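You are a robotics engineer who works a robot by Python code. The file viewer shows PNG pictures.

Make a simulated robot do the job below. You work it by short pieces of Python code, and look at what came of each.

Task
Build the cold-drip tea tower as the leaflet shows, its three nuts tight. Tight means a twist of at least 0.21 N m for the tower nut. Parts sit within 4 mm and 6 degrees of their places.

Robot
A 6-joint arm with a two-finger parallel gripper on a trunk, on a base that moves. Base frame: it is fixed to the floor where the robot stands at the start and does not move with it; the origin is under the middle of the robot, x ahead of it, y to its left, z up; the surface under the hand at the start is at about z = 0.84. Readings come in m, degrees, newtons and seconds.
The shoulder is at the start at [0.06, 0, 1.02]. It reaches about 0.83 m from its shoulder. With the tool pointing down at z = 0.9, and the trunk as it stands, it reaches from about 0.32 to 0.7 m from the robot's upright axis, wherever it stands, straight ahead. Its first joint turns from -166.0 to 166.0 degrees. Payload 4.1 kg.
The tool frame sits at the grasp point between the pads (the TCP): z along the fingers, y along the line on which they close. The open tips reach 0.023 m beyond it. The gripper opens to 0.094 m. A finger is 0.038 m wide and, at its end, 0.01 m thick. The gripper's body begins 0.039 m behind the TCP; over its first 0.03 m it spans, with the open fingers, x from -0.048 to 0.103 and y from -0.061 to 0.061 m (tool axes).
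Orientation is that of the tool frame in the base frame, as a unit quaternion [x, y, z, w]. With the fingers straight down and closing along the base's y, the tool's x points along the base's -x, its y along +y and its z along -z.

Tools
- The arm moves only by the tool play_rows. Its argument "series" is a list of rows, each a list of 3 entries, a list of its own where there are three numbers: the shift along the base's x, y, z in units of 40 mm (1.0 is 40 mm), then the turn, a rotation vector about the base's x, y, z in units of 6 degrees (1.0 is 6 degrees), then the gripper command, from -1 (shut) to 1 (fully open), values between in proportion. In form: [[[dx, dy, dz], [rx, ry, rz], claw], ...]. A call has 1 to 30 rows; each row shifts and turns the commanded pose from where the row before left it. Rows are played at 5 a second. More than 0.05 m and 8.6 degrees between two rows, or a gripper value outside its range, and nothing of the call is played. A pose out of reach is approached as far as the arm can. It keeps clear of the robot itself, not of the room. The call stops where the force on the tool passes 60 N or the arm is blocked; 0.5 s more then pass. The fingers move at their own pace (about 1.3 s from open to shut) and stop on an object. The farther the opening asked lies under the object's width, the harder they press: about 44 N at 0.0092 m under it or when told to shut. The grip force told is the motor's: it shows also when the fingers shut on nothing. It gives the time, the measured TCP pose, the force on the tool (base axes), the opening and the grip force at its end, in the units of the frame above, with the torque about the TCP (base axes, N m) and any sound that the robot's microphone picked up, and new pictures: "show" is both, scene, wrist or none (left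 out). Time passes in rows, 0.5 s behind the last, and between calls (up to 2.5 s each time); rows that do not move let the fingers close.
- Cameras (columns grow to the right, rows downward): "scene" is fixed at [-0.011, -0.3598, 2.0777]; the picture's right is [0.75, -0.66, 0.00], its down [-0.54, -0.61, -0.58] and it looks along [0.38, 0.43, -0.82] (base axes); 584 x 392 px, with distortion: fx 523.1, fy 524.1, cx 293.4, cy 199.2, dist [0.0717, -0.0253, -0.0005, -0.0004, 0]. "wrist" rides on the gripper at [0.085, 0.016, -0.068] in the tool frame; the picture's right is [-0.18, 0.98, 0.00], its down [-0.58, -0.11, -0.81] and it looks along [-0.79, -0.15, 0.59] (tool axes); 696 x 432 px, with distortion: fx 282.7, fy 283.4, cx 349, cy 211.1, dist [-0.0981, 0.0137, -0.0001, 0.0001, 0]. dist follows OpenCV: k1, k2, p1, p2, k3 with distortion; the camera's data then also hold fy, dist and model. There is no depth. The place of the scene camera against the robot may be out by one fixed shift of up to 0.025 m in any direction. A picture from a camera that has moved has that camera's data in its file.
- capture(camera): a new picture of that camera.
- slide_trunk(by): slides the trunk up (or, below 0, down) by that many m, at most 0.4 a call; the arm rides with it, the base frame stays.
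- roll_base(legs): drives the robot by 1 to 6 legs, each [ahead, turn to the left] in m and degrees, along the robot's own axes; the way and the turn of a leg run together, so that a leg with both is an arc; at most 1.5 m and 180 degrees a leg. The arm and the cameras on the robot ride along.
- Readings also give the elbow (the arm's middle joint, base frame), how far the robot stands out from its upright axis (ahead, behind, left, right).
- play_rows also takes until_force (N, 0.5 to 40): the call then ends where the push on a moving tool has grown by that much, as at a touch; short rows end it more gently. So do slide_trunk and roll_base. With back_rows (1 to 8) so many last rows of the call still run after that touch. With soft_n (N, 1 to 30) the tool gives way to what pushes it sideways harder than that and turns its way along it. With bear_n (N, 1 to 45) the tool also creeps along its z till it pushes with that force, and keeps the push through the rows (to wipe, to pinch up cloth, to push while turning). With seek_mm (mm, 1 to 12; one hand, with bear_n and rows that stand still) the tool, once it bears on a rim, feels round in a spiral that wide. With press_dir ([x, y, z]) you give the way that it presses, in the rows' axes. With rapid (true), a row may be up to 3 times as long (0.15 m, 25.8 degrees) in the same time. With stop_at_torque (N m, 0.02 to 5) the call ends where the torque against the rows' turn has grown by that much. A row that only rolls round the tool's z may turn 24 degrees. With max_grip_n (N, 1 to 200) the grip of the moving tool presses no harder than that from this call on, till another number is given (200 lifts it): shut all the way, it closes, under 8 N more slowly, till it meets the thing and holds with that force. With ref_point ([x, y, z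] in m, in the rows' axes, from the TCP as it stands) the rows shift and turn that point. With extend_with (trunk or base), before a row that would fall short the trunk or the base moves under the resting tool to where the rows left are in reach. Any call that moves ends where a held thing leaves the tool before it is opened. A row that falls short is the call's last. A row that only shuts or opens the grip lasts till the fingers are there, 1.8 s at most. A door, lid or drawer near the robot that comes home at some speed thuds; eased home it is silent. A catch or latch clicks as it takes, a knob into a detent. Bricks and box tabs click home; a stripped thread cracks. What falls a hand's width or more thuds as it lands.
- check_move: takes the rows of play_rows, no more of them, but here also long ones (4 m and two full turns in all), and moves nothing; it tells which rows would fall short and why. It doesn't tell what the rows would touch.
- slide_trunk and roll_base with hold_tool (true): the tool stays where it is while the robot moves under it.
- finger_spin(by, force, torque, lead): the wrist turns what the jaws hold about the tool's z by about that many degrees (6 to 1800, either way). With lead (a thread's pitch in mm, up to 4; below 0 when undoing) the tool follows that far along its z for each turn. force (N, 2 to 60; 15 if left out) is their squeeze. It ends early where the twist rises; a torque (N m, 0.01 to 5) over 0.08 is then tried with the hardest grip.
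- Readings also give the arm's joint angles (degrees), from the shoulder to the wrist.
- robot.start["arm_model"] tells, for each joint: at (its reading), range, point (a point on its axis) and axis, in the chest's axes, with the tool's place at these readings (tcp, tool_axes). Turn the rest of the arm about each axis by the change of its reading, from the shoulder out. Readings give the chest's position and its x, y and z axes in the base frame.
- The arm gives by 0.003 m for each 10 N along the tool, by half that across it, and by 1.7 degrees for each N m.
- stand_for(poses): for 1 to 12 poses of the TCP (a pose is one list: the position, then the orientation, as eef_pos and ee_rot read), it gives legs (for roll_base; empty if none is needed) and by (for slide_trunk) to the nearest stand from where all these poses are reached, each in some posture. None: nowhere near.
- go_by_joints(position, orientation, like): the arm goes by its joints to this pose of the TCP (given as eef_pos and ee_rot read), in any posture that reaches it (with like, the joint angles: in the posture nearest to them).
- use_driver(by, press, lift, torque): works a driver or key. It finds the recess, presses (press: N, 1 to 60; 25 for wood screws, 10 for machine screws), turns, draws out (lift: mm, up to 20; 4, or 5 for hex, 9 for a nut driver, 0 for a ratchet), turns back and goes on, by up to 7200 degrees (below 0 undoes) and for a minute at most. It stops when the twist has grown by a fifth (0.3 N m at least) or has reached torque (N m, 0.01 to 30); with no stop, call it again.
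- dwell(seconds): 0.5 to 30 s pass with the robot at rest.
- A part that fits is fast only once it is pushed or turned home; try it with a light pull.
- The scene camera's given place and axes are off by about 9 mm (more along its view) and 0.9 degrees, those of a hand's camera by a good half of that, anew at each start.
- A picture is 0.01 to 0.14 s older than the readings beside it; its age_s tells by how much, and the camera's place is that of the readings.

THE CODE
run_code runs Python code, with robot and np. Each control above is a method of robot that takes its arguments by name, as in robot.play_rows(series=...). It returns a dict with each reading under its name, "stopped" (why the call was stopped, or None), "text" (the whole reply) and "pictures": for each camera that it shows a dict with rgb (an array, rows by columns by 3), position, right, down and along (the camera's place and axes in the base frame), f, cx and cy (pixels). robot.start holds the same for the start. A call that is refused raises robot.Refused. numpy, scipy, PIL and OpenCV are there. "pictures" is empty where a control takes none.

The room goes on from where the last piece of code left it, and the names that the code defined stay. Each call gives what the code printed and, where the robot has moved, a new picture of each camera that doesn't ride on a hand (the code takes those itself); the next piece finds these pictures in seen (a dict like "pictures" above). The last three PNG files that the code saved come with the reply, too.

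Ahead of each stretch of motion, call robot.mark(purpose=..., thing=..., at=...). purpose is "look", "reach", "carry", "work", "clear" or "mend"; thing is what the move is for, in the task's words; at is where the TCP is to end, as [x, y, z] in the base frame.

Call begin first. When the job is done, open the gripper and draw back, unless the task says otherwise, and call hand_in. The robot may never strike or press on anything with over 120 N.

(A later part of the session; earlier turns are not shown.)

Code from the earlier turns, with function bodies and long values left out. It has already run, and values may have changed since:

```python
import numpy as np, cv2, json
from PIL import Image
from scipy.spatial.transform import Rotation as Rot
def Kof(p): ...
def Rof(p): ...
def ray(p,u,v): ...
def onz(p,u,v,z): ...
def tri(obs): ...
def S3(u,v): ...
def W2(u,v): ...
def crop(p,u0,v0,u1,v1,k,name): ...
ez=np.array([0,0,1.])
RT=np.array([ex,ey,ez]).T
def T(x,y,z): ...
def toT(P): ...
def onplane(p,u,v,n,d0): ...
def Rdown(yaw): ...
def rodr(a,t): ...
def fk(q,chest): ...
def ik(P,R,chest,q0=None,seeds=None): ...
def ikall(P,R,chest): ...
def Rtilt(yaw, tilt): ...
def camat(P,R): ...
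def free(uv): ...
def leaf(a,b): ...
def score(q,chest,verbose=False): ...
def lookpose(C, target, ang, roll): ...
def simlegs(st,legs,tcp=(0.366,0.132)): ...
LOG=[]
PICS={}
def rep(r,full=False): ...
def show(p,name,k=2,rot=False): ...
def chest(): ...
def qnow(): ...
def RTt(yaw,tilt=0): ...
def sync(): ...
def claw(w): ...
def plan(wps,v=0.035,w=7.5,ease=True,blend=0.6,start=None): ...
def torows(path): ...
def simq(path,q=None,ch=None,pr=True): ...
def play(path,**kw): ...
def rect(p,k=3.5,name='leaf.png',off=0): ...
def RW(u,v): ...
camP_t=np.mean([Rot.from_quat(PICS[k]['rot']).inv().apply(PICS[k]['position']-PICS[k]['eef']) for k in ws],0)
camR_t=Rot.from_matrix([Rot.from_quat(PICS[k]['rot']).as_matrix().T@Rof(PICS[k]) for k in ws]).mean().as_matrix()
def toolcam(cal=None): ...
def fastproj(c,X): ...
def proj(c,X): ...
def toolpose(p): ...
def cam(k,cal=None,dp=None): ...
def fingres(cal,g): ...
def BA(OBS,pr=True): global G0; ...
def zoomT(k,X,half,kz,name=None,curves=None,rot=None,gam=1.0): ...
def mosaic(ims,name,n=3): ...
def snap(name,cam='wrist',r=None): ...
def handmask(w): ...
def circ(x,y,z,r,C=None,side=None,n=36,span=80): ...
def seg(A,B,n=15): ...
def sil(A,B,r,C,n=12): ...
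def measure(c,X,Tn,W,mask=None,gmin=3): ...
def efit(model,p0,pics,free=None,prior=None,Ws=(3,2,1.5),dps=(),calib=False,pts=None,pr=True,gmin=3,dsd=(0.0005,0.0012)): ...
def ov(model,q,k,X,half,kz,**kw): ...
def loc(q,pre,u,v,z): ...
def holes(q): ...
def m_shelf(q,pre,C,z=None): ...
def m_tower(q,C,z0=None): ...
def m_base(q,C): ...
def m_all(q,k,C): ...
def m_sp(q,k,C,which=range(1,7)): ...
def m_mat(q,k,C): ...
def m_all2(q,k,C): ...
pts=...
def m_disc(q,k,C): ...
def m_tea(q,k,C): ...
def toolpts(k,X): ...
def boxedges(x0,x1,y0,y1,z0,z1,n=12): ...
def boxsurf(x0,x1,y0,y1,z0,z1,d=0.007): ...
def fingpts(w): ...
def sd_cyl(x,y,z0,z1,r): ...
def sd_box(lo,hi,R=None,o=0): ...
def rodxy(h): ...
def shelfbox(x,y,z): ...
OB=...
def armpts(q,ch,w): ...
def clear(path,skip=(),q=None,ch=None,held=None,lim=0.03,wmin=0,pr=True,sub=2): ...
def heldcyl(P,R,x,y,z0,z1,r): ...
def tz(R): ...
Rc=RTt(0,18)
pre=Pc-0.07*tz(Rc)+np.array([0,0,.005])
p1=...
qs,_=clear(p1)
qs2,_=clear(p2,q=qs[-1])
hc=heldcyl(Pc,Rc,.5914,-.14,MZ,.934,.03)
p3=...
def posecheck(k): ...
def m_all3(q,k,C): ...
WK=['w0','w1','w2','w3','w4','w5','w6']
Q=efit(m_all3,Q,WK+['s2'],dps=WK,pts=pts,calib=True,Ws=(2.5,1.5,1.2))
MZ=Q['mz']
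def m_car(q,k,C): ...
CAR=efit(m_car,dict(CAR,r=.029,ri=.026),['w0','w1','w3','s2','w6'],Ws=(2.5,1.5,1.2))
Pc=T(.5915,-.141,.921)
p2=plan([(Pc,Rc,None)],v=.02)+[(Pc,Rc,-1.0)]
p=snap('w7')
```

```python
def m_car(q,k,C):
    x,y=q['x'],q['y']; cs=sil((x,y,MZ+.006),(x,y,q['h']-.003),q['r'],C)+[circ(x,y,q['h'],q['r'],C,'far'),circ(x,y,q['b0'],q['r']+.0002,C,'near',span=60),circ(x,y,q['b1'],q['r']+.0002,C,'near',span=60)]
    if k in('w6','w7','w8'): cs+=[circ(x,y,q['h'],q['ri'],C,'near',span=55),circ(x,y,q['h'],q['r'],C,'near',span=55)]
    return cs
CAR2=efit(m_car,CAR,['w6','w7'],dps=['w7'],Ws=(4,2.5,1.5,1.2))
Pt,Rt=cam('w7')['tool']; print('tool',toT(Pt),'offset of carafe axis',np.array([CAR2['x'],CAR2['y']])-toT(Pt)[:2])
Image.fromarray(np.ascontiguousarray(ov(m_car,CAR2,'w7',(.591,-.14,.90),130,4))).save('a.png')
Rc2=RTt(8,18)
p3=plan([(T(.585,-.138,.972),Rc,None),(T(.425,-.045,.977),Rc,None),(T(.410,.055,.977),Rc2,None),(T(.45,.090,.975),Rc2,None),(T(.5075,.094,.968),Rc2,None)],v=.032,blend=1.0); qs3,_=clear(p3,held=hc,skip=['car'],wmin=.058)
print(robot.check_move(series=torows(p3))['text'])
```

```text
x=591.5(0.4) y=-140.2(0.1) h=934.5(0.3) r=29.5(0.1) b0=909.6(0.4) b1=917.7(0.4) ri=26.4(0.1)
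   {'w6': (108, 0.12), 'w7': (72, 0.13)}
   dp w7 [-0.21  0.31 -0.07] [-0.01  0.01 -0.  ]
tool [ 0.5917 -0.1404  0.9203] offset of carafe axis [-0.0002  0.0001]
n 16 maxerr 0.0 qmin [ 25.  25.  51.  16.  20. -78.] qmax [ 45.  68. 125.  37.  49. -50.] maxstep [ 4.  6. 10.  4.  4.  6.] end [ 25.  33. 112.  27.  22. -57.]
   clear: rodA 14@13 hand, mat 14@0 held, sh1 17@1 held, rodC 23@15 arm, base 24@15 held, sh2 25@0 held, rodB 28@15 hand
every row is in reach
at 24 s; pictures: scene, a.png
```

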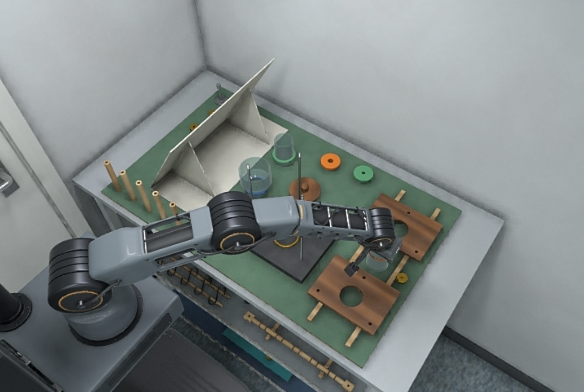

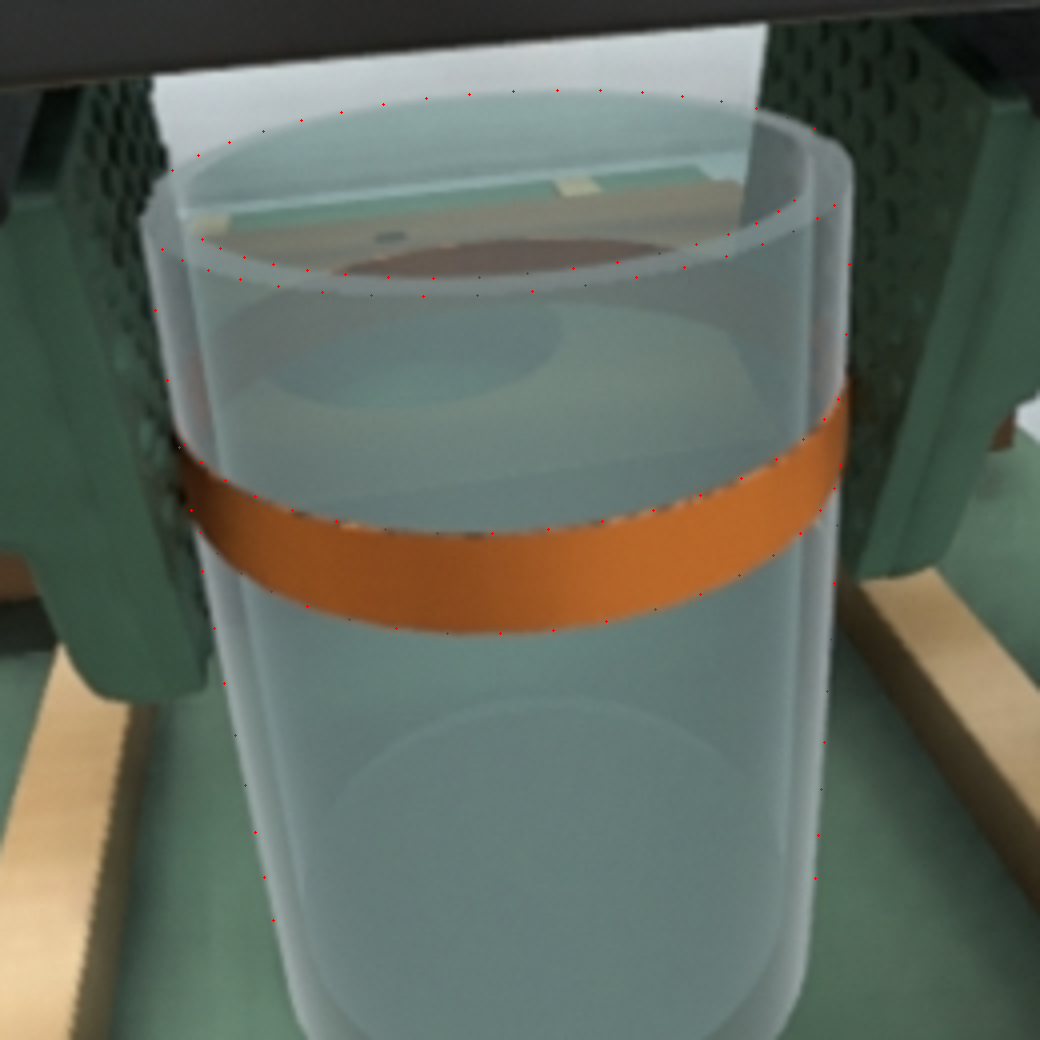

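```python
p3=plan([(T(.585,-.138,.972),Rc,None),(T(.425,-.045,.977),Rc,None),(T(.405,.068,.977),Rc2,None),(T(.445,.096,.973),Rc2,None),(T(.5075,.094,.962),Rc2,None)],v=.03,blend=0.9); qs3,_=clear(p3,held=hc,skip=['car'],wmin=.058)
robot.mark(purpose='carry',thing='carafe',at=list(T(.5075,.094,.9435)))
r=play(p3); p=snap('w8'); snap('s8','scene'); show(p,'w.png',2,True); posecheck('w8')
```

```text
n 17 maxerr 0.0 qmin [ 25.  24.  51.  16.  19. -79.] qmax [ 45.  68. 127.  38.  49. -50.] maxstep [ 4.  6. 10.  4.  4.  6.] end [ 25.  34. 112.  28.  21. -58.]
   clear: mat 14@0 held, rodA 17@16 hand, sh1 18@1 held, base 18@16 held, rodC 22@14 hand, sh2 25@0 held, rodB 28@16 hand
t 26.6 stop: stopped in row 10: the held thing left the tool; the commanded pose is now the measured one | P [ 0.4428 -0.0533  0.9744] z [ 0.3107  0.0028 -0.9505] x [-0.9505  0.0052 -0.3107] | F [-0.1 -0.2 -0.8] M [-0.03 -0.01  0.04] | w 0.0379 g 0.0 | q [44.8, 35.2, 0.0, 105.9, 27.7, 28.8, -68.3]
    {"joints allow a turn about the tool's z of": [240.0, -100.0], 'stopped in row 10': 'the held thing left the tool; the commanded pose is now the measured one'}
    err mm [0. 0. 0.] deg [0. 0. 0.]
w8 cam-derived minus eef mm [-0.7  0.7  0.1] fk minus eef [-0.2 -1.4  1.3]
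at 27 s; pictures: scene, w.png
```

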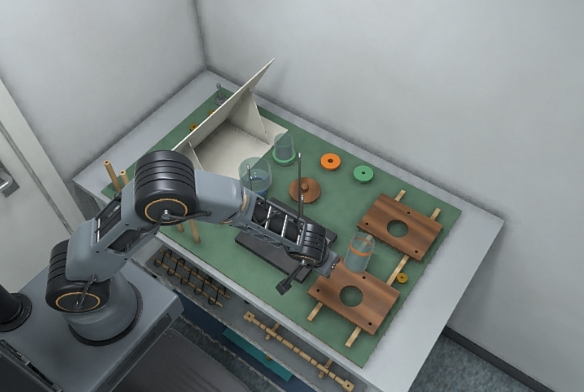

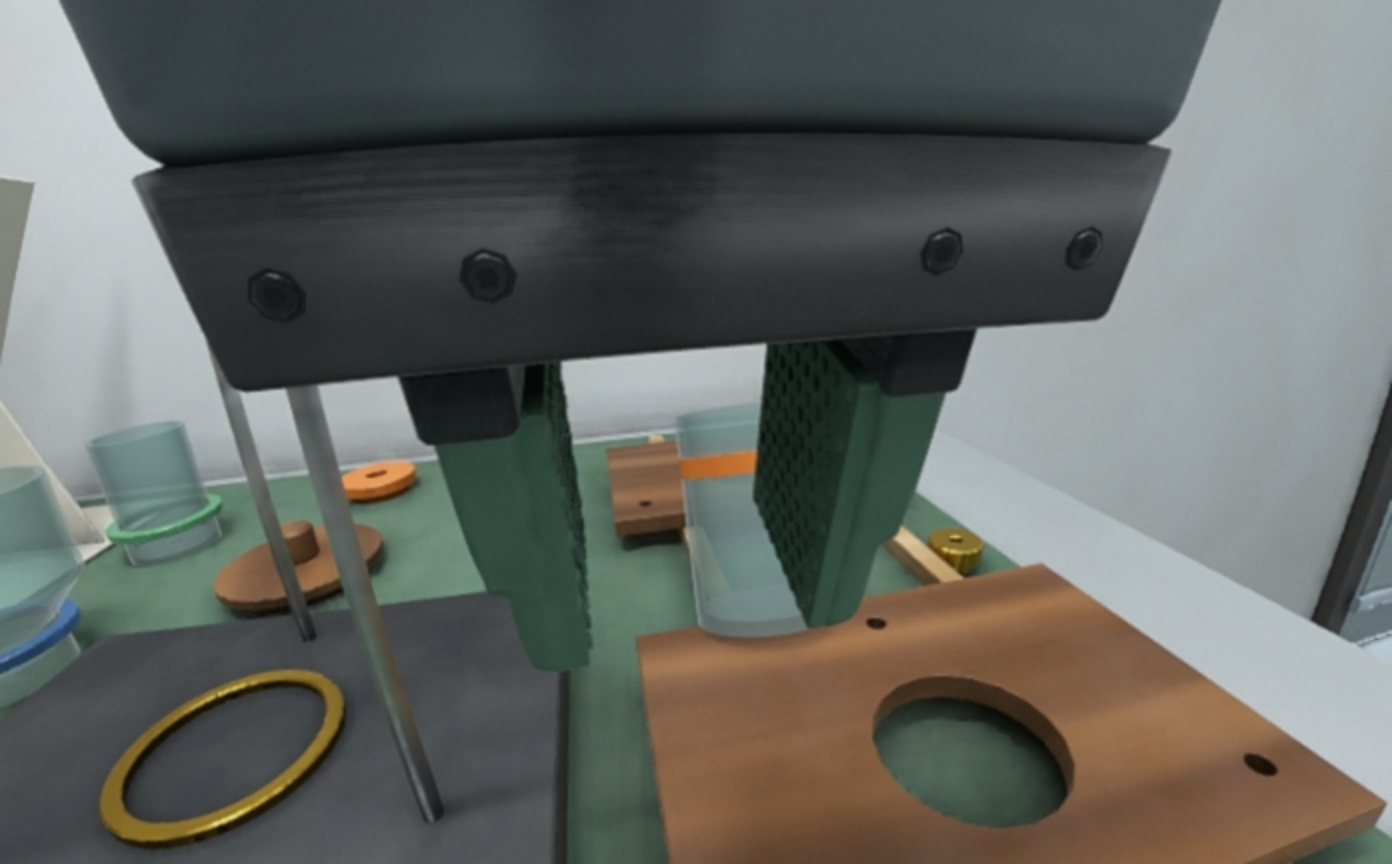

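```python
print(LOG[-1]['text']); print(torows(p3)[:3], [g for _,_,g in p3])
snap('w9'); snap('s9','scene')
mosaic([zoomT('s8',(.55,-.1,.9),45,9),zoomT('s9',(.55,-.1,.9),45,9),zoomT('w8',(.55,-.1,.91),100,4),zoomT('w9',(.55,-.1,.91),100,4)],'a.png',2)
```

```text
t: 26.6
eef_pos: [0.4432, 0.05, 0.9744]
ee_rot: [-0.112, 0.981, 0.02, 0.156]
ft_force: [-0.1, -0.2, -0.8]
moment: [-0.03, -0.02, 0.04]
gripper_width: 0.0379
grip_force: 0.0
joint angles: [44.8, 35.2, 0.0, 105.9, 27.7, 28.8, -68.3]
elbow: [0.1839, 0.1638, 1.3841]
joints allow a turn about the tool's z of: [240.0, -100.0]
trunk travel left (down, up): [-0.579, 0.011]
robot x, y, heading: [-0.048, 0.2615, 12.9]
stands out: [0.465, 0.255, 0.297, 0.372]
chest position: [-0.0504, 0.2594, 1.1489]
chest axes: [[0.9748, 0.2232, -0.0002], [-0.2232, 0.9748, 0.0006], [0.0003, -0.0005, 1.0]]
stopped in row 10: the held thing left the tool; the commanded pose is now the measured one
[[[4.072438538123467, -1.2685730317112258, -0.976119553822874], [-0.043735170372278864, 0.006770072945358201, 0.03909487031687577], -1.0], [[-0.18653217264757993, 0.0481237051813743, 0.6146771748059388], [0.0, 0.0, 0.0], -1.0], [[-0.4588802663132746, 0.1352310207159364, 0.2948964010420052], [0.0, 0.0, 0.0], -1.0]] [-1.0, -1.0, -1.0, -1.0, -1.0, -1.0, -1.0, -1.0, -1.0, -1.0, -1.0, -1.0, -1.0, -1.0, -1.0, -1.0, -1.0]
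at 28 s; pictures: a.png
```

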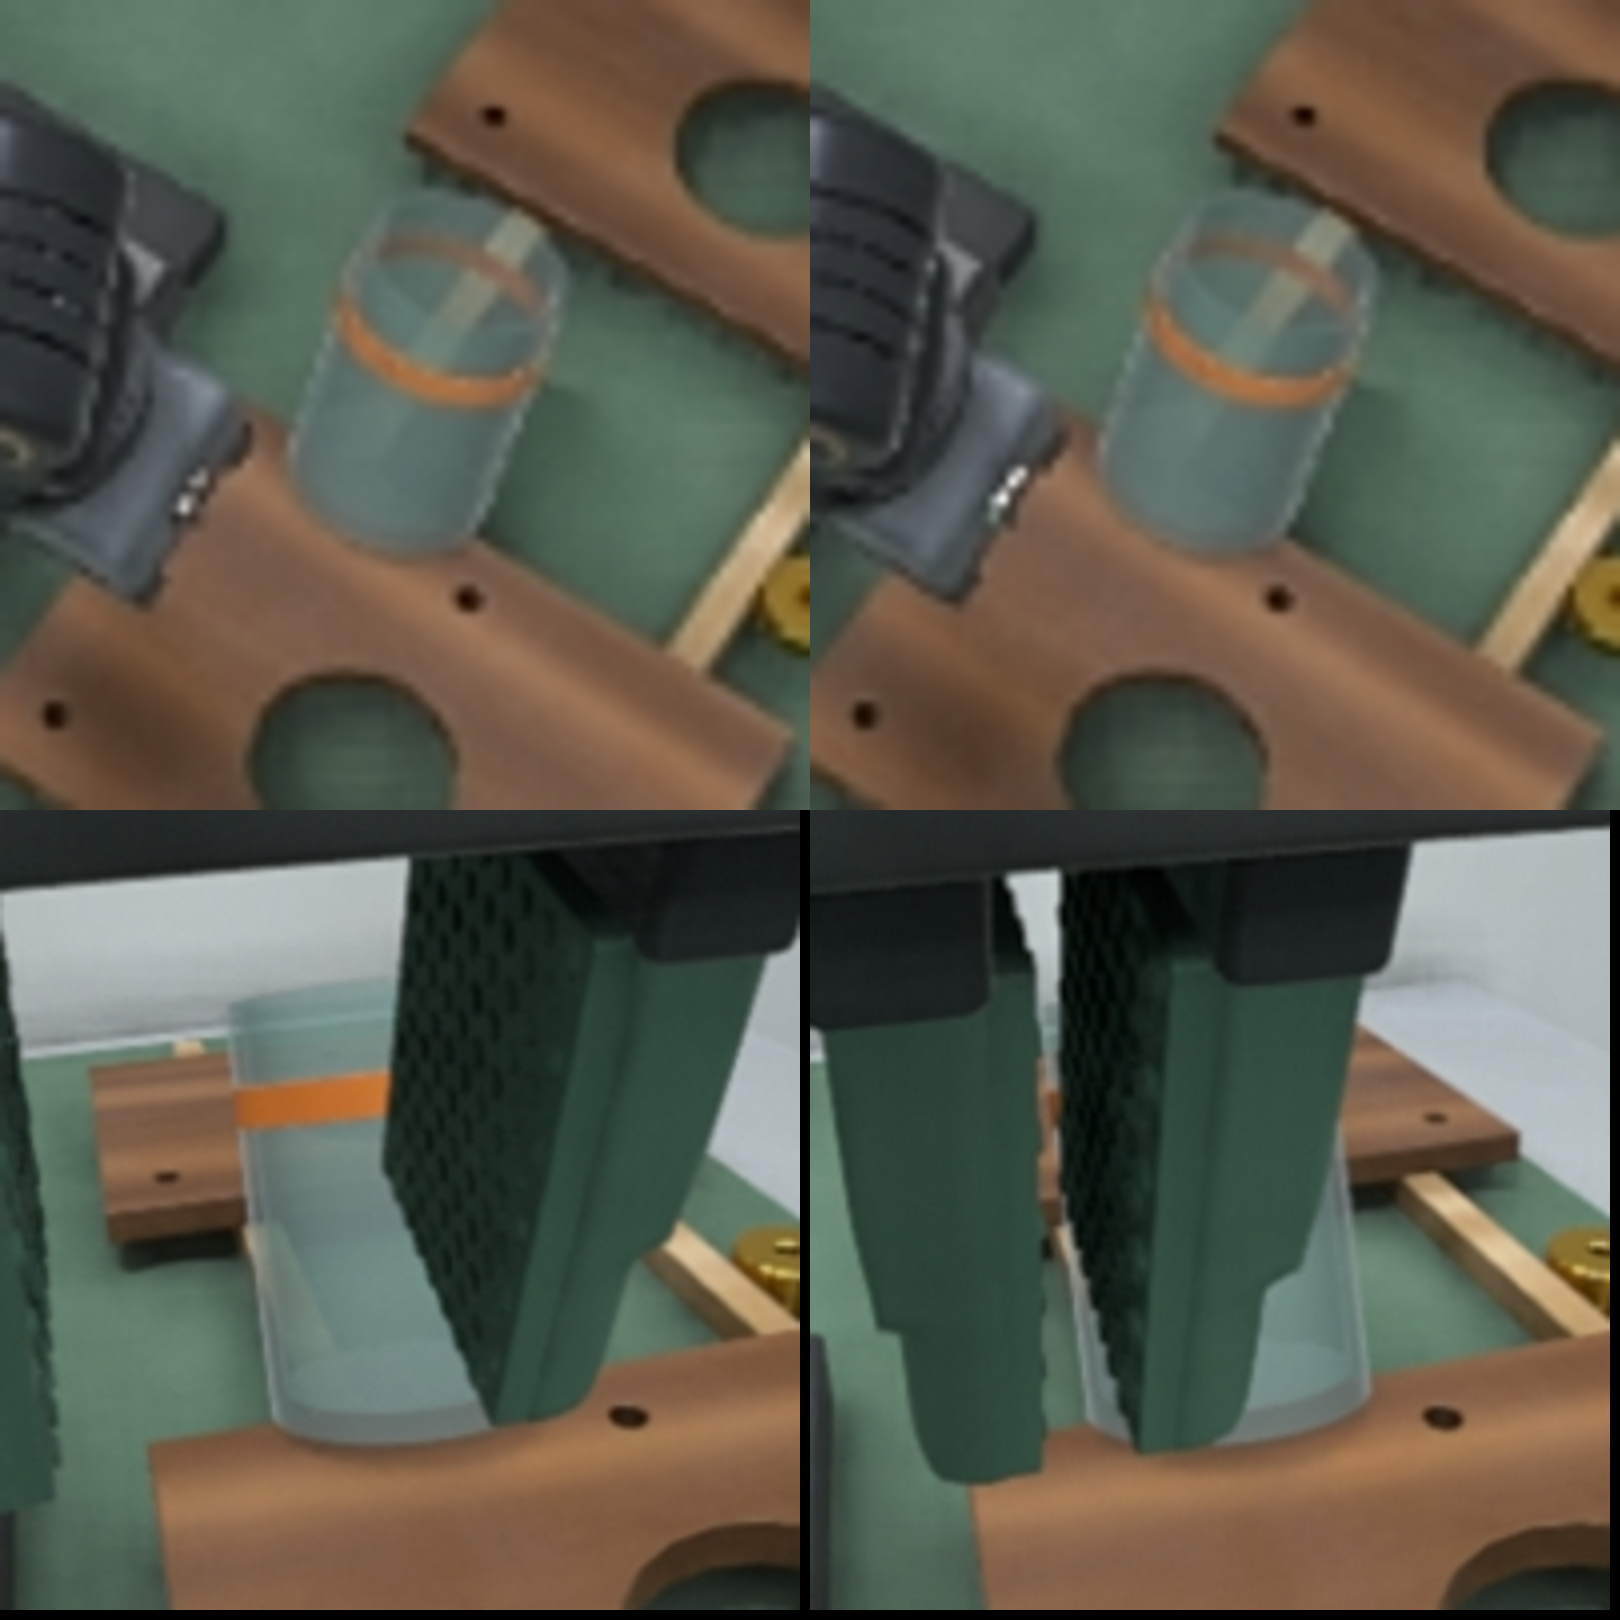

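```python
def circ3(c,u,r,C=None,side=None,n=36,span=80):
    u=u/np.linalg.norm(u); d=(C-c) if C is not None else np.array([1.,0,0]); d=d-u*(d@u); d/=np.linalg.norm(d); s=np.cross(u,d)
    a=np.linspace(0,2*np.pi,n,endpoint=False) if side is None else (np.pi if side=='far' else 0)+np.radians(np.linspace(-span,span,n//2))
    return c+r*(np.cos(a)[:,None]*d+np.sin(a)[:,None]*s),-np.sin(a)[:,None]*d+np.cos(a)[:,None]*s
def axis(q): u=np.array([q['ax']*10,q['ay']*10,1.]); return u/np.linalg.norm(u)
def m_car3(q,k,C):
    b=np.array([q['x'],q['y'],q['z']]); u=axis(q); r=.0295
    cs=sil(b+.004*u,b+.083*u,r,C,16)+[circ3(b+.086*u,u,r,C,'far'),circ3(b+.0612*u,u,r,C,'near',span=65),circ3(b+.0693*u,u,r,C,'near',span=65),circ3(b+.0003*u,u,r-.0005,C,'near',span=60)]
    return cs
top=tri([(cam('s9'),*(np.array(proj(cam('s9'),T(.55,-.1,.9))[0]).round()-45+np.array([(1272-810)/9,268/9]))),(cam('w8'),*RW(738,420))]); print(toT(top[0]),top[1])
print(toT(onz(cam('w8'),*RW(752,637),0.873)))
C3=efit(m_car3,dict(x=.556,y=-.105,z=.868,ax=.022,ay=-.003),['s9','w8'],Ws=(6,4,3,2,1.5))
print(axis(C3))
def m_s1(q,k,C): return m_shelf(q,'1',C)+(m_tower(q,C) if k[0]=='w' else [])
Q1=efit(m_s1,Q,['s9','w8'],free=['1x','1y','1a'],dps=['w8'])
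mosaic([ov(m_car3,C3,'s9',(.55,-.1,.9),45,9),ov(m_car3,C3,'w8',(.55,-.1,.91),100,4),ov(m_car3,C3,'w9',(.55,-.1,.91),100,4),ov(m_s1,Q1,'w8',(.48,-.1,.87),200,2)],'a.png',2)
```

```text
[ 0.5719 -0.0991  0.9448] [0.0017, 0.0017]
[ 0.5242 -0.0878  0.873 ]
x=542.4(0.3) y=-99.7(0.1) z=868.8(0.1) ax=35.5(0.5) ay=0.1(0.3)
   {'s9': (104, 0.24), 'w8': (52, 0.15)}
[0.3341 0.0013 0.9425]
1x=459.6(0.1) 1y=-138.8(0.1) 1a=-4.7(0.9)
   {'s9': (123, 0.09), 'w8': (126, 0.16)}
   dp w8 [ 0.12 -0.9   0.62] [-0.02  0.01 -0.  ]
at 28 s; pictures: a.png
```

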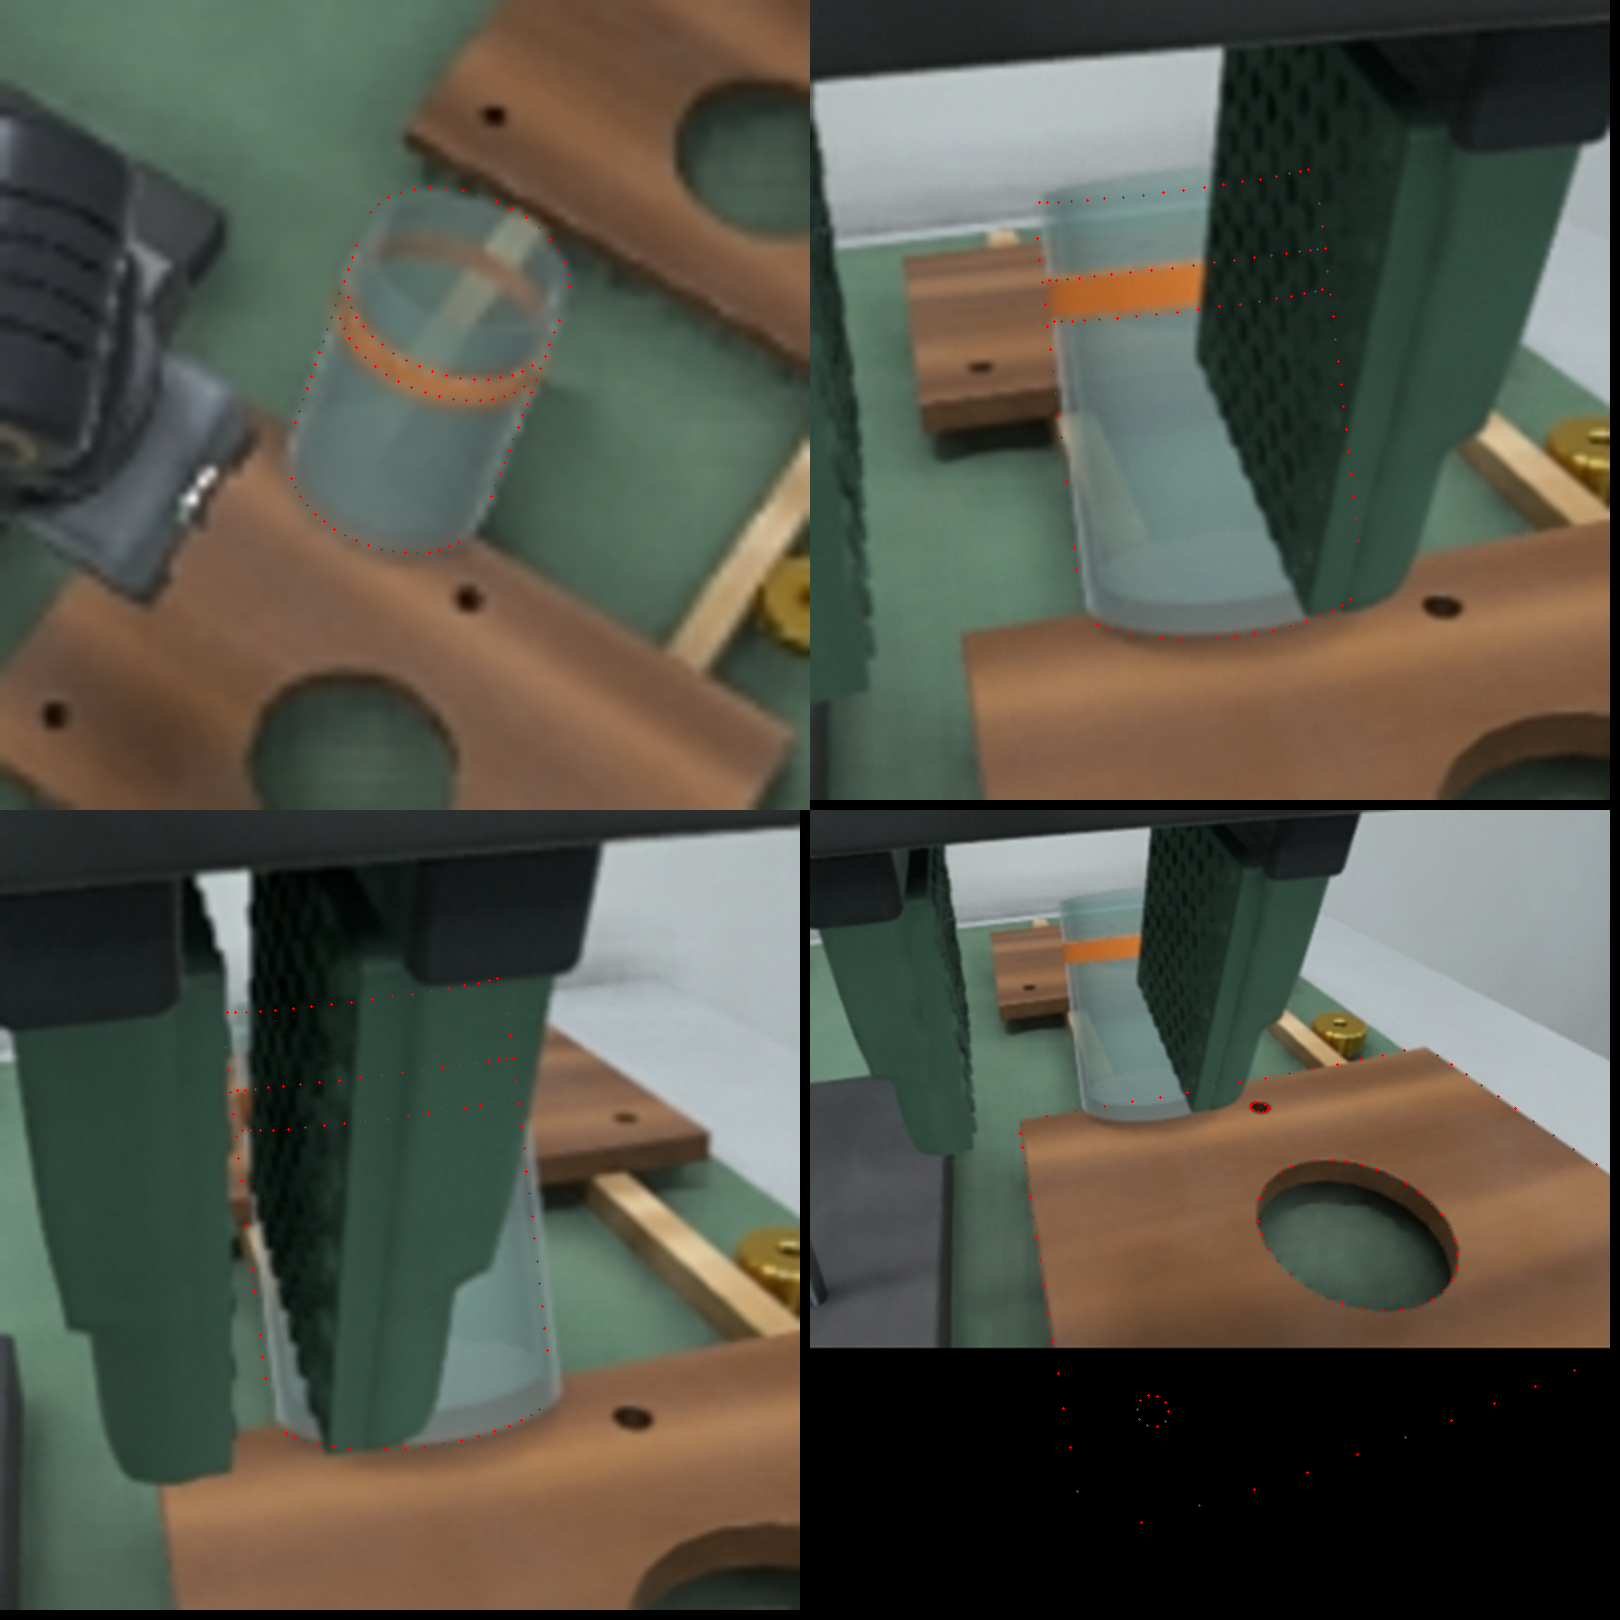

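```python
b=np.array([C3['x'],C3['y'],C3['z']]); u=axis(C3); Pg=RT@(b+.069*u); print(toT(Pg))
del OB['car']; Rax=Rot.align_vectors([u],[ez])[0].as_matrix()
_f=sd_cyl(0,0,0,.086,.0295); OB['car']=lambda X:_f((X-b)@Rax)
for tl,hd in((15,0),(18,0)):
    Rg=RTt(0,tl); pre=Pg-0.06*tz(Rg)+T(-.012,0,0)
    p1=plan([(T(.48,-.09,1.0),None,claw(.06)),(pre,Rg,claw(.085))],v=.018); qs,_=clear(p1)
    p2=plan([(Pg,Rg,None)],v=.018,start=p1[-1]); qs2,_=clear(p2,q=qs[-1])
    hc=Rg.inv().apply(np.array([RT@(b+Rax@np.array([.03*np.cos(a),.03*np.sin(a),z])) for a in np.linspace(0,6.28,24) for z in np.linspace(0,.086,8)])-Pg)
    for hd in(0,8):
        Rr=Rot.from_rotvec(RT@Rot.from_matrix(Rax).inv().as_rotvec())*Rg; Rr2=Rot.from_euler('z',hd,degrees=True)*Rr
        p3=plan([(T(.555,-.1,.975),Rr,None),(T(.435,-.055,.977),Rr,None),(T(.412,.068,.977),Rr2,None),(T(.45,.096,.973),Rr2,None),(T(.5075,.094,.962),Rr2,None),(T(.5075,.094,.94),Rr2,None)],v=.03,blend=0.9,start=(Pg,Rg,-1)); qs3,_=clear(p3,held=hc,skip=['car'],wmin=.058,q=qs2[-1])
```

```text
[ 0.5655 -0.0996  0.9338]
n 8 maxerr 0.0 qmin [ 40.  36.  76.  14.  30. -67.] qmax [ 45.  49. 104.  27.  44. -50.] maxstep [1. 3. 5. 2. 2. 3.] end [ 40.  49.  76.  14.  44. -50.]
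   clear: car 25@7 finger, rodA 29@0 hand
n 5 maxerr 0.0 qmin [ 39.  50.  68.  14.  42. -50.] qmax [ 40.  59.  75.  14.  44. -49.] maxstep [0. 3. 2. 0. 1. 0.] end [ 39.  59.  68.  14.  42. -49.]
   clear: car 9@4 hand, rodA 20@4 arm
n 17 maxerr 0.0 qmin [  26.   24.   72.   19.   16. -143.] qmax [ 49.  57. 134. 119.  39. -53.] maxstep [ 4.  4.  7. 14.  5. 14.] end [  26.   36.  121.  119.   17. -143.]
   clear: base 0@16 held, sh1 6@0 held, rodA 12@8 finger, mat 18@0 held, rodC 23@14 hand, rodB 29@16 held
n 17 maxerr 0.0 qmin [  28.   25.   72.   19.   20. -137.] qmax [ 49.  57. 132. 103.  39. -53.] maxstep [ 4.  4.  7. 14.  5. 14.] end [  28.   36.  120.  103.   20. -136.]
   clear: base -0@16 held, sh1 6@0 held, rodA 13@8 finger, mat 18@0 held, rodC 24@14 hand, rodB 29@16 held
n 8 maxerr 0.0 qmin [ 41.  36.  79.  18.  30. -67.] qmax [ 45.  48. 104.  27.  41. -54.] maxstep [1. 2. 4. 2. 2. 2.] end [ 41.  48.  79.  18.  41. -54.]
   clear: car 25@7 finger, rodA 29@0 hand
n 5 maxerr 0.0 qmin [ 39.  49.  70.  18.  39. -54.] qmax [ 41.  58.  78.  18.  41. -53.] maxstep [1. 3. 2. 0. 1. 0.] end [ 39.  58.  70.  18.  39. -53.]
   clear: car 8@4 hand, rodA 23@4 arm
n 17 maxerr 0.0 qmin [  27.   24.   74.   24.   20. -151.] qmax [ 50.  56. 135. 127.  36. -58.] maxstep [ 5.  4.  7. 15.  4. 15.] end [  27.   36.  122.  127.   21. -151.]
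   clear: base 0@16 held, sh1 6@0 held, rodA 12@8 finger, mat 18@0 held, rodC 23@14 hand, rodB 29@16 held
n 17 maxerr 0.0 qmin [  29.   25.   74.   24.   23. -145.] qmax [ 50.  56. 133. 111.  36. -58.] maxstep [ 4.  4.  7. 15.  4. 15.] end [  29.   37.  121.  111.   23. -144.]
   clear: base -0@16 held, sh1 6@0 held, rodA 13@8 finger, mat 18@0 held, rodC 24@14 hand, rodB 29@16 held
at 28 s; pictures: none, as the robot has not moved
```

```python
Rg=RTt(0,15); pre=Pg-0.055*tz(Rg)+T(-.012,0,0)
p1=plan([(T(.48,-.09,1.0),None,claw(.07)),(pre,Rg,claw(.085))],v=.018)
robot.mark(purpose='mend',thing='carafe',at=list(Pg))
r=play(p1); p=snap('w10'); snap('s10','scene'); posecheck('w10')
def m_car3(q,k,C):
    b=np.array([q['x'],q['y'],q['z']]); u=axis(q); r=.0295
    cs=sil(b+.004*u,b+.083*u,r,C,16)+[circ3(b+.086*u,u,r,C,'far'),circ3(b+.0612*u,u,r,C,'near',span=65),circ3(b+.0693*u,u,r,C,'near',span=65),circ3(b+.0003*u,u,r-.0005,C,'near',span=60)]
    return cs
C3=efit(m_car3,C3,['s9','w8','w10'],Ws=(4,3,2,1.5)); print(axis(C3))
Image.fromarray(np.ascontiguousarray(ov(m_car3,C3,'w10',(.55,-.1,.92),170,3))).save('a.png')
```

```text
t 30.6 stop: None | P [ 0.539  -0.0993  0.9884] z [ 0.2558  0.0024 -0.9667] x [-0.9667 -0.002  -0.2558] | F [-0.4  0.1  0.2] M [0.   0.02 0.03] | w 0.0881 g 0.1 | q [40.4, 49.8, 0.0, 75.3, 14.0, 44.4, -49.8]
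    {"joints allow a turn about the tool's z of": [220.0, -120.0]}
    err mm [-0.2  0.3  1.5] deg [0.1  0.18 0.15]
w10 cam-derived minus eef mm [ 0.5 -1.3  0.9] fk minus eef [-0.4 -1.1 -0.7]
x=541.3(0.1) y=-100.7(0.1) z=870.5(0.1) ax=35.8(0.1) ay=-0.0(0.1)
   {'s9': (104, 0.25), 'w8': (49, 0.55), 'w10': (85, 0.13)}
[ 0.3367 -0.0001  0.9416]
at 31 s; pictures: scene, a.png
```

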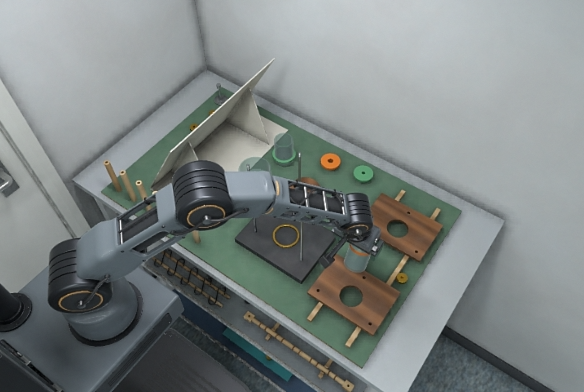

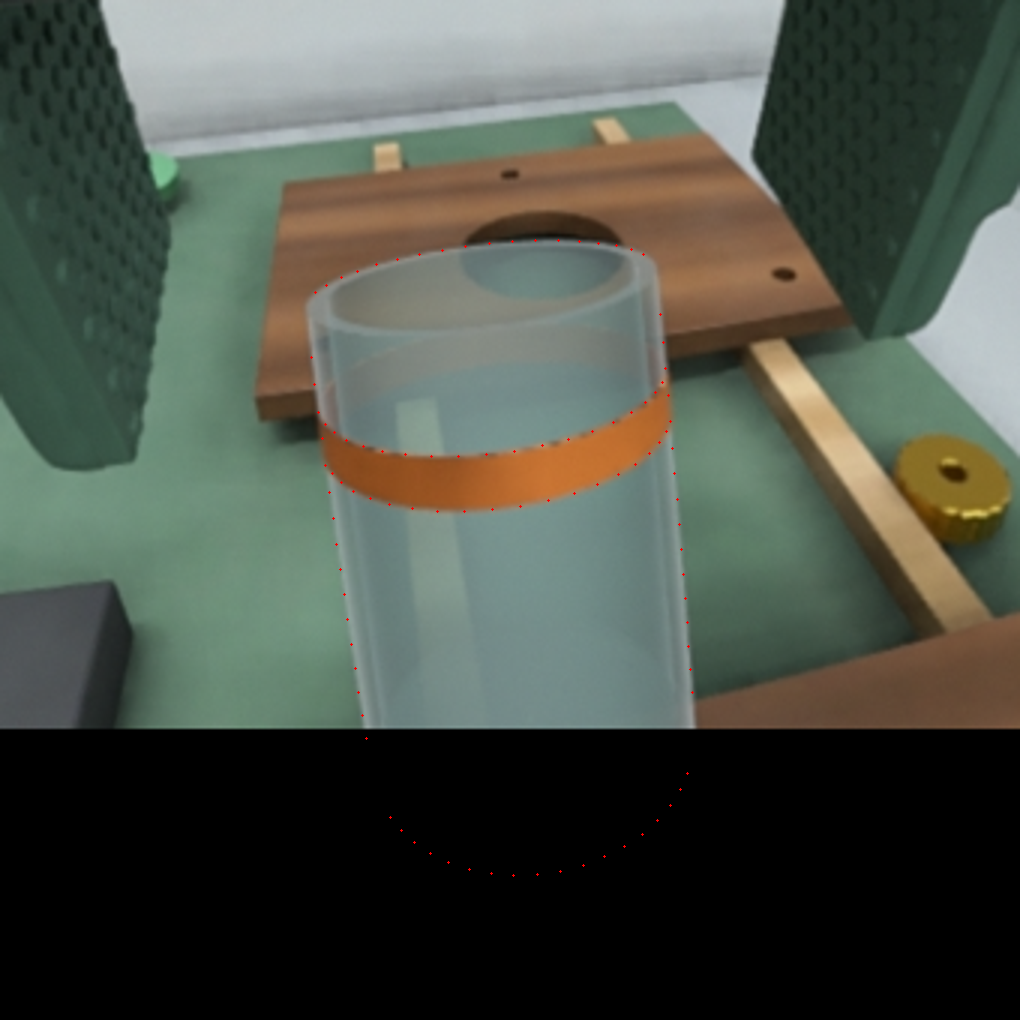

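```python
b=np.array([.5418,-.1003,.8695]); u=axis(C3); Pg=RT@(b+.069*u); Rax=Rot.align_vectors([u],[ez])[0].as_matrix()
r=play(plan([(Pg,Rg,None)],v=.018)+[(Pg,Rg,-1.0)],max_grip_n=35); snap('w11')
Rr=Rot.from_rotvec(RT@Rot.from_matrix(Rax).inv().as_rotvec())*Rg
r=play(plan([(Pg+T(-.003,0,.012),Rg,None),(T(.53,-.1,.957),Rr,None)],v=.012,w=5)+[(T(.53,-.1,.957),Rr,-1.0)]*2); snap('w12'); snap('s12','scene')
mosaic([PICS['w11']['rgb'][::-1,::-1],PICS['w12']['rgb'][::-1,::-1]],'a.png')
```

```text
t 33.6 stop: None | P [ 0.5648 -0.0996  0.9365] z [ 0.2611 -0.0025 -0.9653] x [-0.9653 -0.0006 -0.2611] | F [-0.1 -0.5 -0.7] M [0.04 0.05 0.  ] | w 0.0587 g 34.7 | q [38.7, 58.9, 0.0, 67.8, 13.9, 42.2, -48.6]
    {"joints allow a turn about the tool's z of": [220.0, -120.0]}
    err mm [-0.2  0.7  2. ] deg [-0.15 -0.13 -0.  ]
t 35.3 stop: None | P [ 0.5293 -0.1004  0.9593] z [ 0.5666 -0.0055 -0.824 ] x [-0.824   0.0017 -0.5666] | F [ 1.   0.2 -0.9] M [-0.01  0.01 -0.02] | w 0.0587 g 34.8 | q [45.0, 48.4, 0.0, 89.3, 57.1, 28.4, -93.5]
    {'mean force': [-0.33, 0.29, -1.36], "joints allow a turn about the tool's z of": [260.0, -80.0]}
    err mm [-0.7 -0.4  2.3] deg [-0.2   0.17 -0.26]
at 35 s; pictures: scene, a.png
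```

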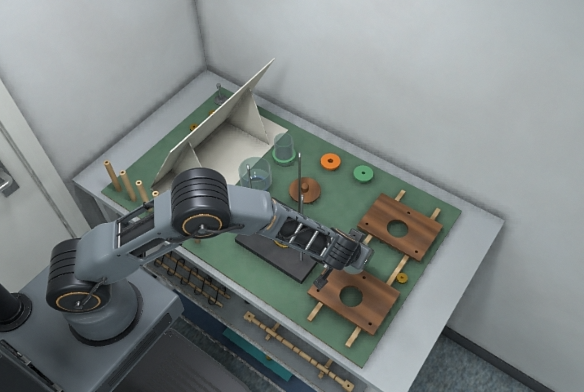

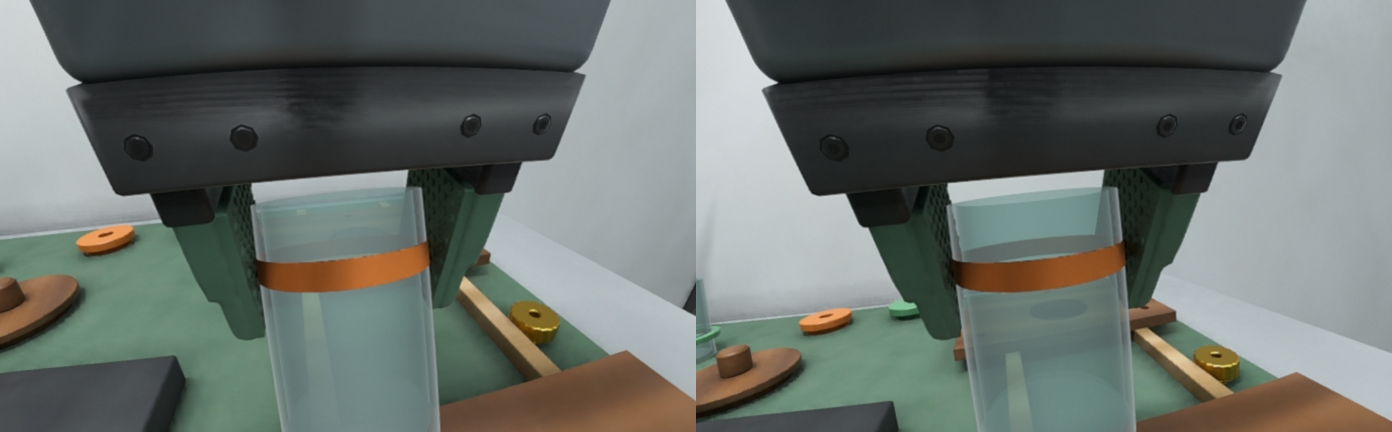

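```python
def m_car4(q,k,C):
    b=np.array([q['x'],q['y'],q['z']]); u=axis(q); r=.0295
    return sil(b+.004*u,b+.083*u,r,C,30)+[circ3(b+.086*u,u,r,C,'near',span=65),circ3(b+.0612*u,u,r,C,'near',span=65),circ3(b+.0693*u,u,r,C,'near',span=65)]
Pt,Rt=cam('w12')['tool']; t=toT(Pt)
C4=efit(m_car4,dict(x=t[0],y=t[1],z=t[2]-.0705,ax=0,ay=0),['w12','s12'],Ws=(6,4,3,2,1.5)); print(axis(C4), 'rel',np.array([C4['x'],C4['y'],C4['z']])-t)
Image.fromarray(np.ascontiguousarray(ov(m_car4,C4,'w12',(.53,-.1,.94),170,3))).save('a.png')
def inhand(k,b,u):
    Pt,Rt=cam(k)['tool']; return Rt.T@(RT@b-Pt),Rt.T@(RT@u)
def place_pose(bt,ut,Rnom,target):
    R=Rot.align_vectors([ez],[Rnom.apply(ut)])[0]*Rnom; return T(*target)-R.apply(bt),R
bt,ut=inhand('w12',np.array([C4['x'],C4['y'],C4['z']]),axis(C4)); print(bt,ut)
Pp,Rp=place_pose(bt,ut,RTt(8,34.7),(.5075,.094,.8713)); print(toT(Pp),toT(tz(Rp)))
hc=np.array([bt+Rot.align_vectors([ut],[ez])[0].apply([.03*np.cos(a),.03*np.sin(a),z]) for a in np.linspace(0,6.28,24) for z in np.linspace(0,.086,8)])
p3=plan([(T(.43,-.055,.968),None,None),(T(.408,.068,.968),Rp,None),(T(.45,.096,.966),Rp,None),(Pp+[0,0,.016],Rp,None)],v=.022,blend=1.1); qs3,_=clear(p3,held=hc,skip=['car'],wmin=.058)
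```

```text
x=529.1(0.1) y=-100.9(0.0) z=889.9(0.1) ax=-1.3(0.3) ay=0.8(0.1)
   {'w12': (57, 0.09), 's12': (102, 0.51)}
[-0.0132  0.0076  0.9999] rel [ 0.0001 -0.0003 -0.0694]
[ 0.0392 -0.      0.0572] [-0.5554  0.0043 -0.8315]
[0.5084 0.0938 0.9407] [ 0.5495  0.0808 -0.8315]
n 17 maxerr 0.0 qmin [  28.   26.   92.   60.   19. -139.] qmax [ 50.  47. 133. 100.  28. -97.] maxstep [3. 3. 5. 4. 1. 5.] end [  28.   34.  120.   94.   19. -126.]
   clear: base 16@16 held, rodA 16@16 hand, sh1 17@0 held, rodC 24@14 hand, rodB 29@16 held
at 35 s; pictures: a.png
```

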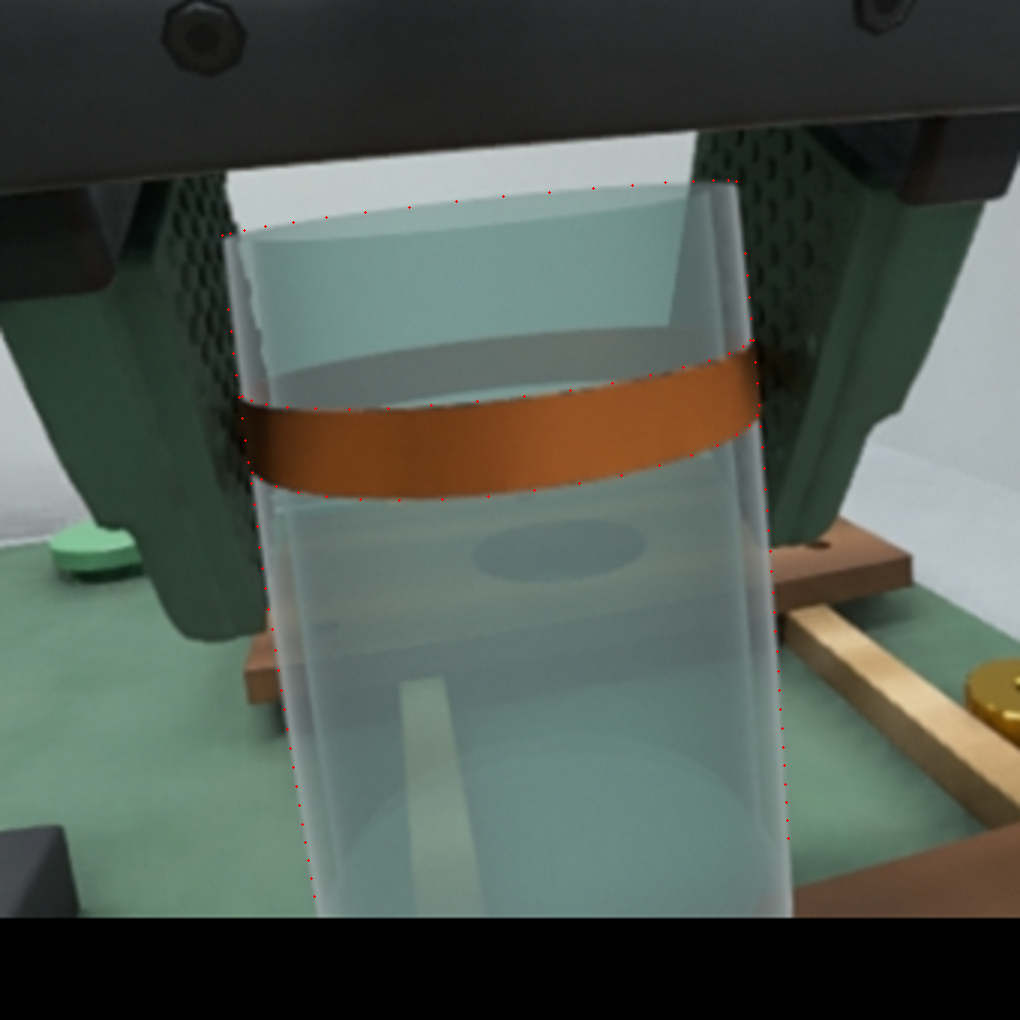

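```python
robot.mark(purpose='carry',thing='carafe',at=list(Pp))
r=play(p3); p=snap('w13'); snap('s13','scene'); show(p,'w.png',2,True); posecheck('w13')
def m_tb(q,k,C): return m_tower(q,C)+m_base(q,C)
_=efit(m_tb,Q,['w13'],free=['rr'],dps=['w13'],Ws=(4,2.5,1.5),dsd=(.001,.002))
Pt,Rt=cam('w13')['tool']; print('tool',toT(Pt),'bottom',toT(Pt+Rt@bt),'axis',toT(Rt@ut))
```

```text
t 39.1 stop: None | P [0.5096 0.0924 0.9586] z [ 0.55    0.082  -0.8312] x [-0.8232 -0.1148 -0.556 ] | F [ 0.3  0.  -1.9] M [ 0.    0.02 -0.01] | w 0.0587 g 34.5 | q [28.2, 33.7, 0.0, 119.4, 93.5, 19.6, -125.3]
    {"joints allow a turn about the tool's z of": [300.0, -50.0]}
    err mm [ 1.3 -1.4  1.9] deg [ 0.01 -0.04  0.11]
w13 cam-derived minus eef mm [-1.1  1.1 -0.8] fk minus eef [-0.9  0.3 -1. ]
rr=3.0(0.0)
   {'w13': (91, 0.23)}
   dp w13 [0.38 0.23 0.47] [-0.08  0.04 -0.04]
tool [0.5094 0.0932 0.9586] bottom [0.5086 0.0933 0.8893] axis [-0.0003  0.0011  1.    ]
at 39 s; pictures: scene, w.png
```

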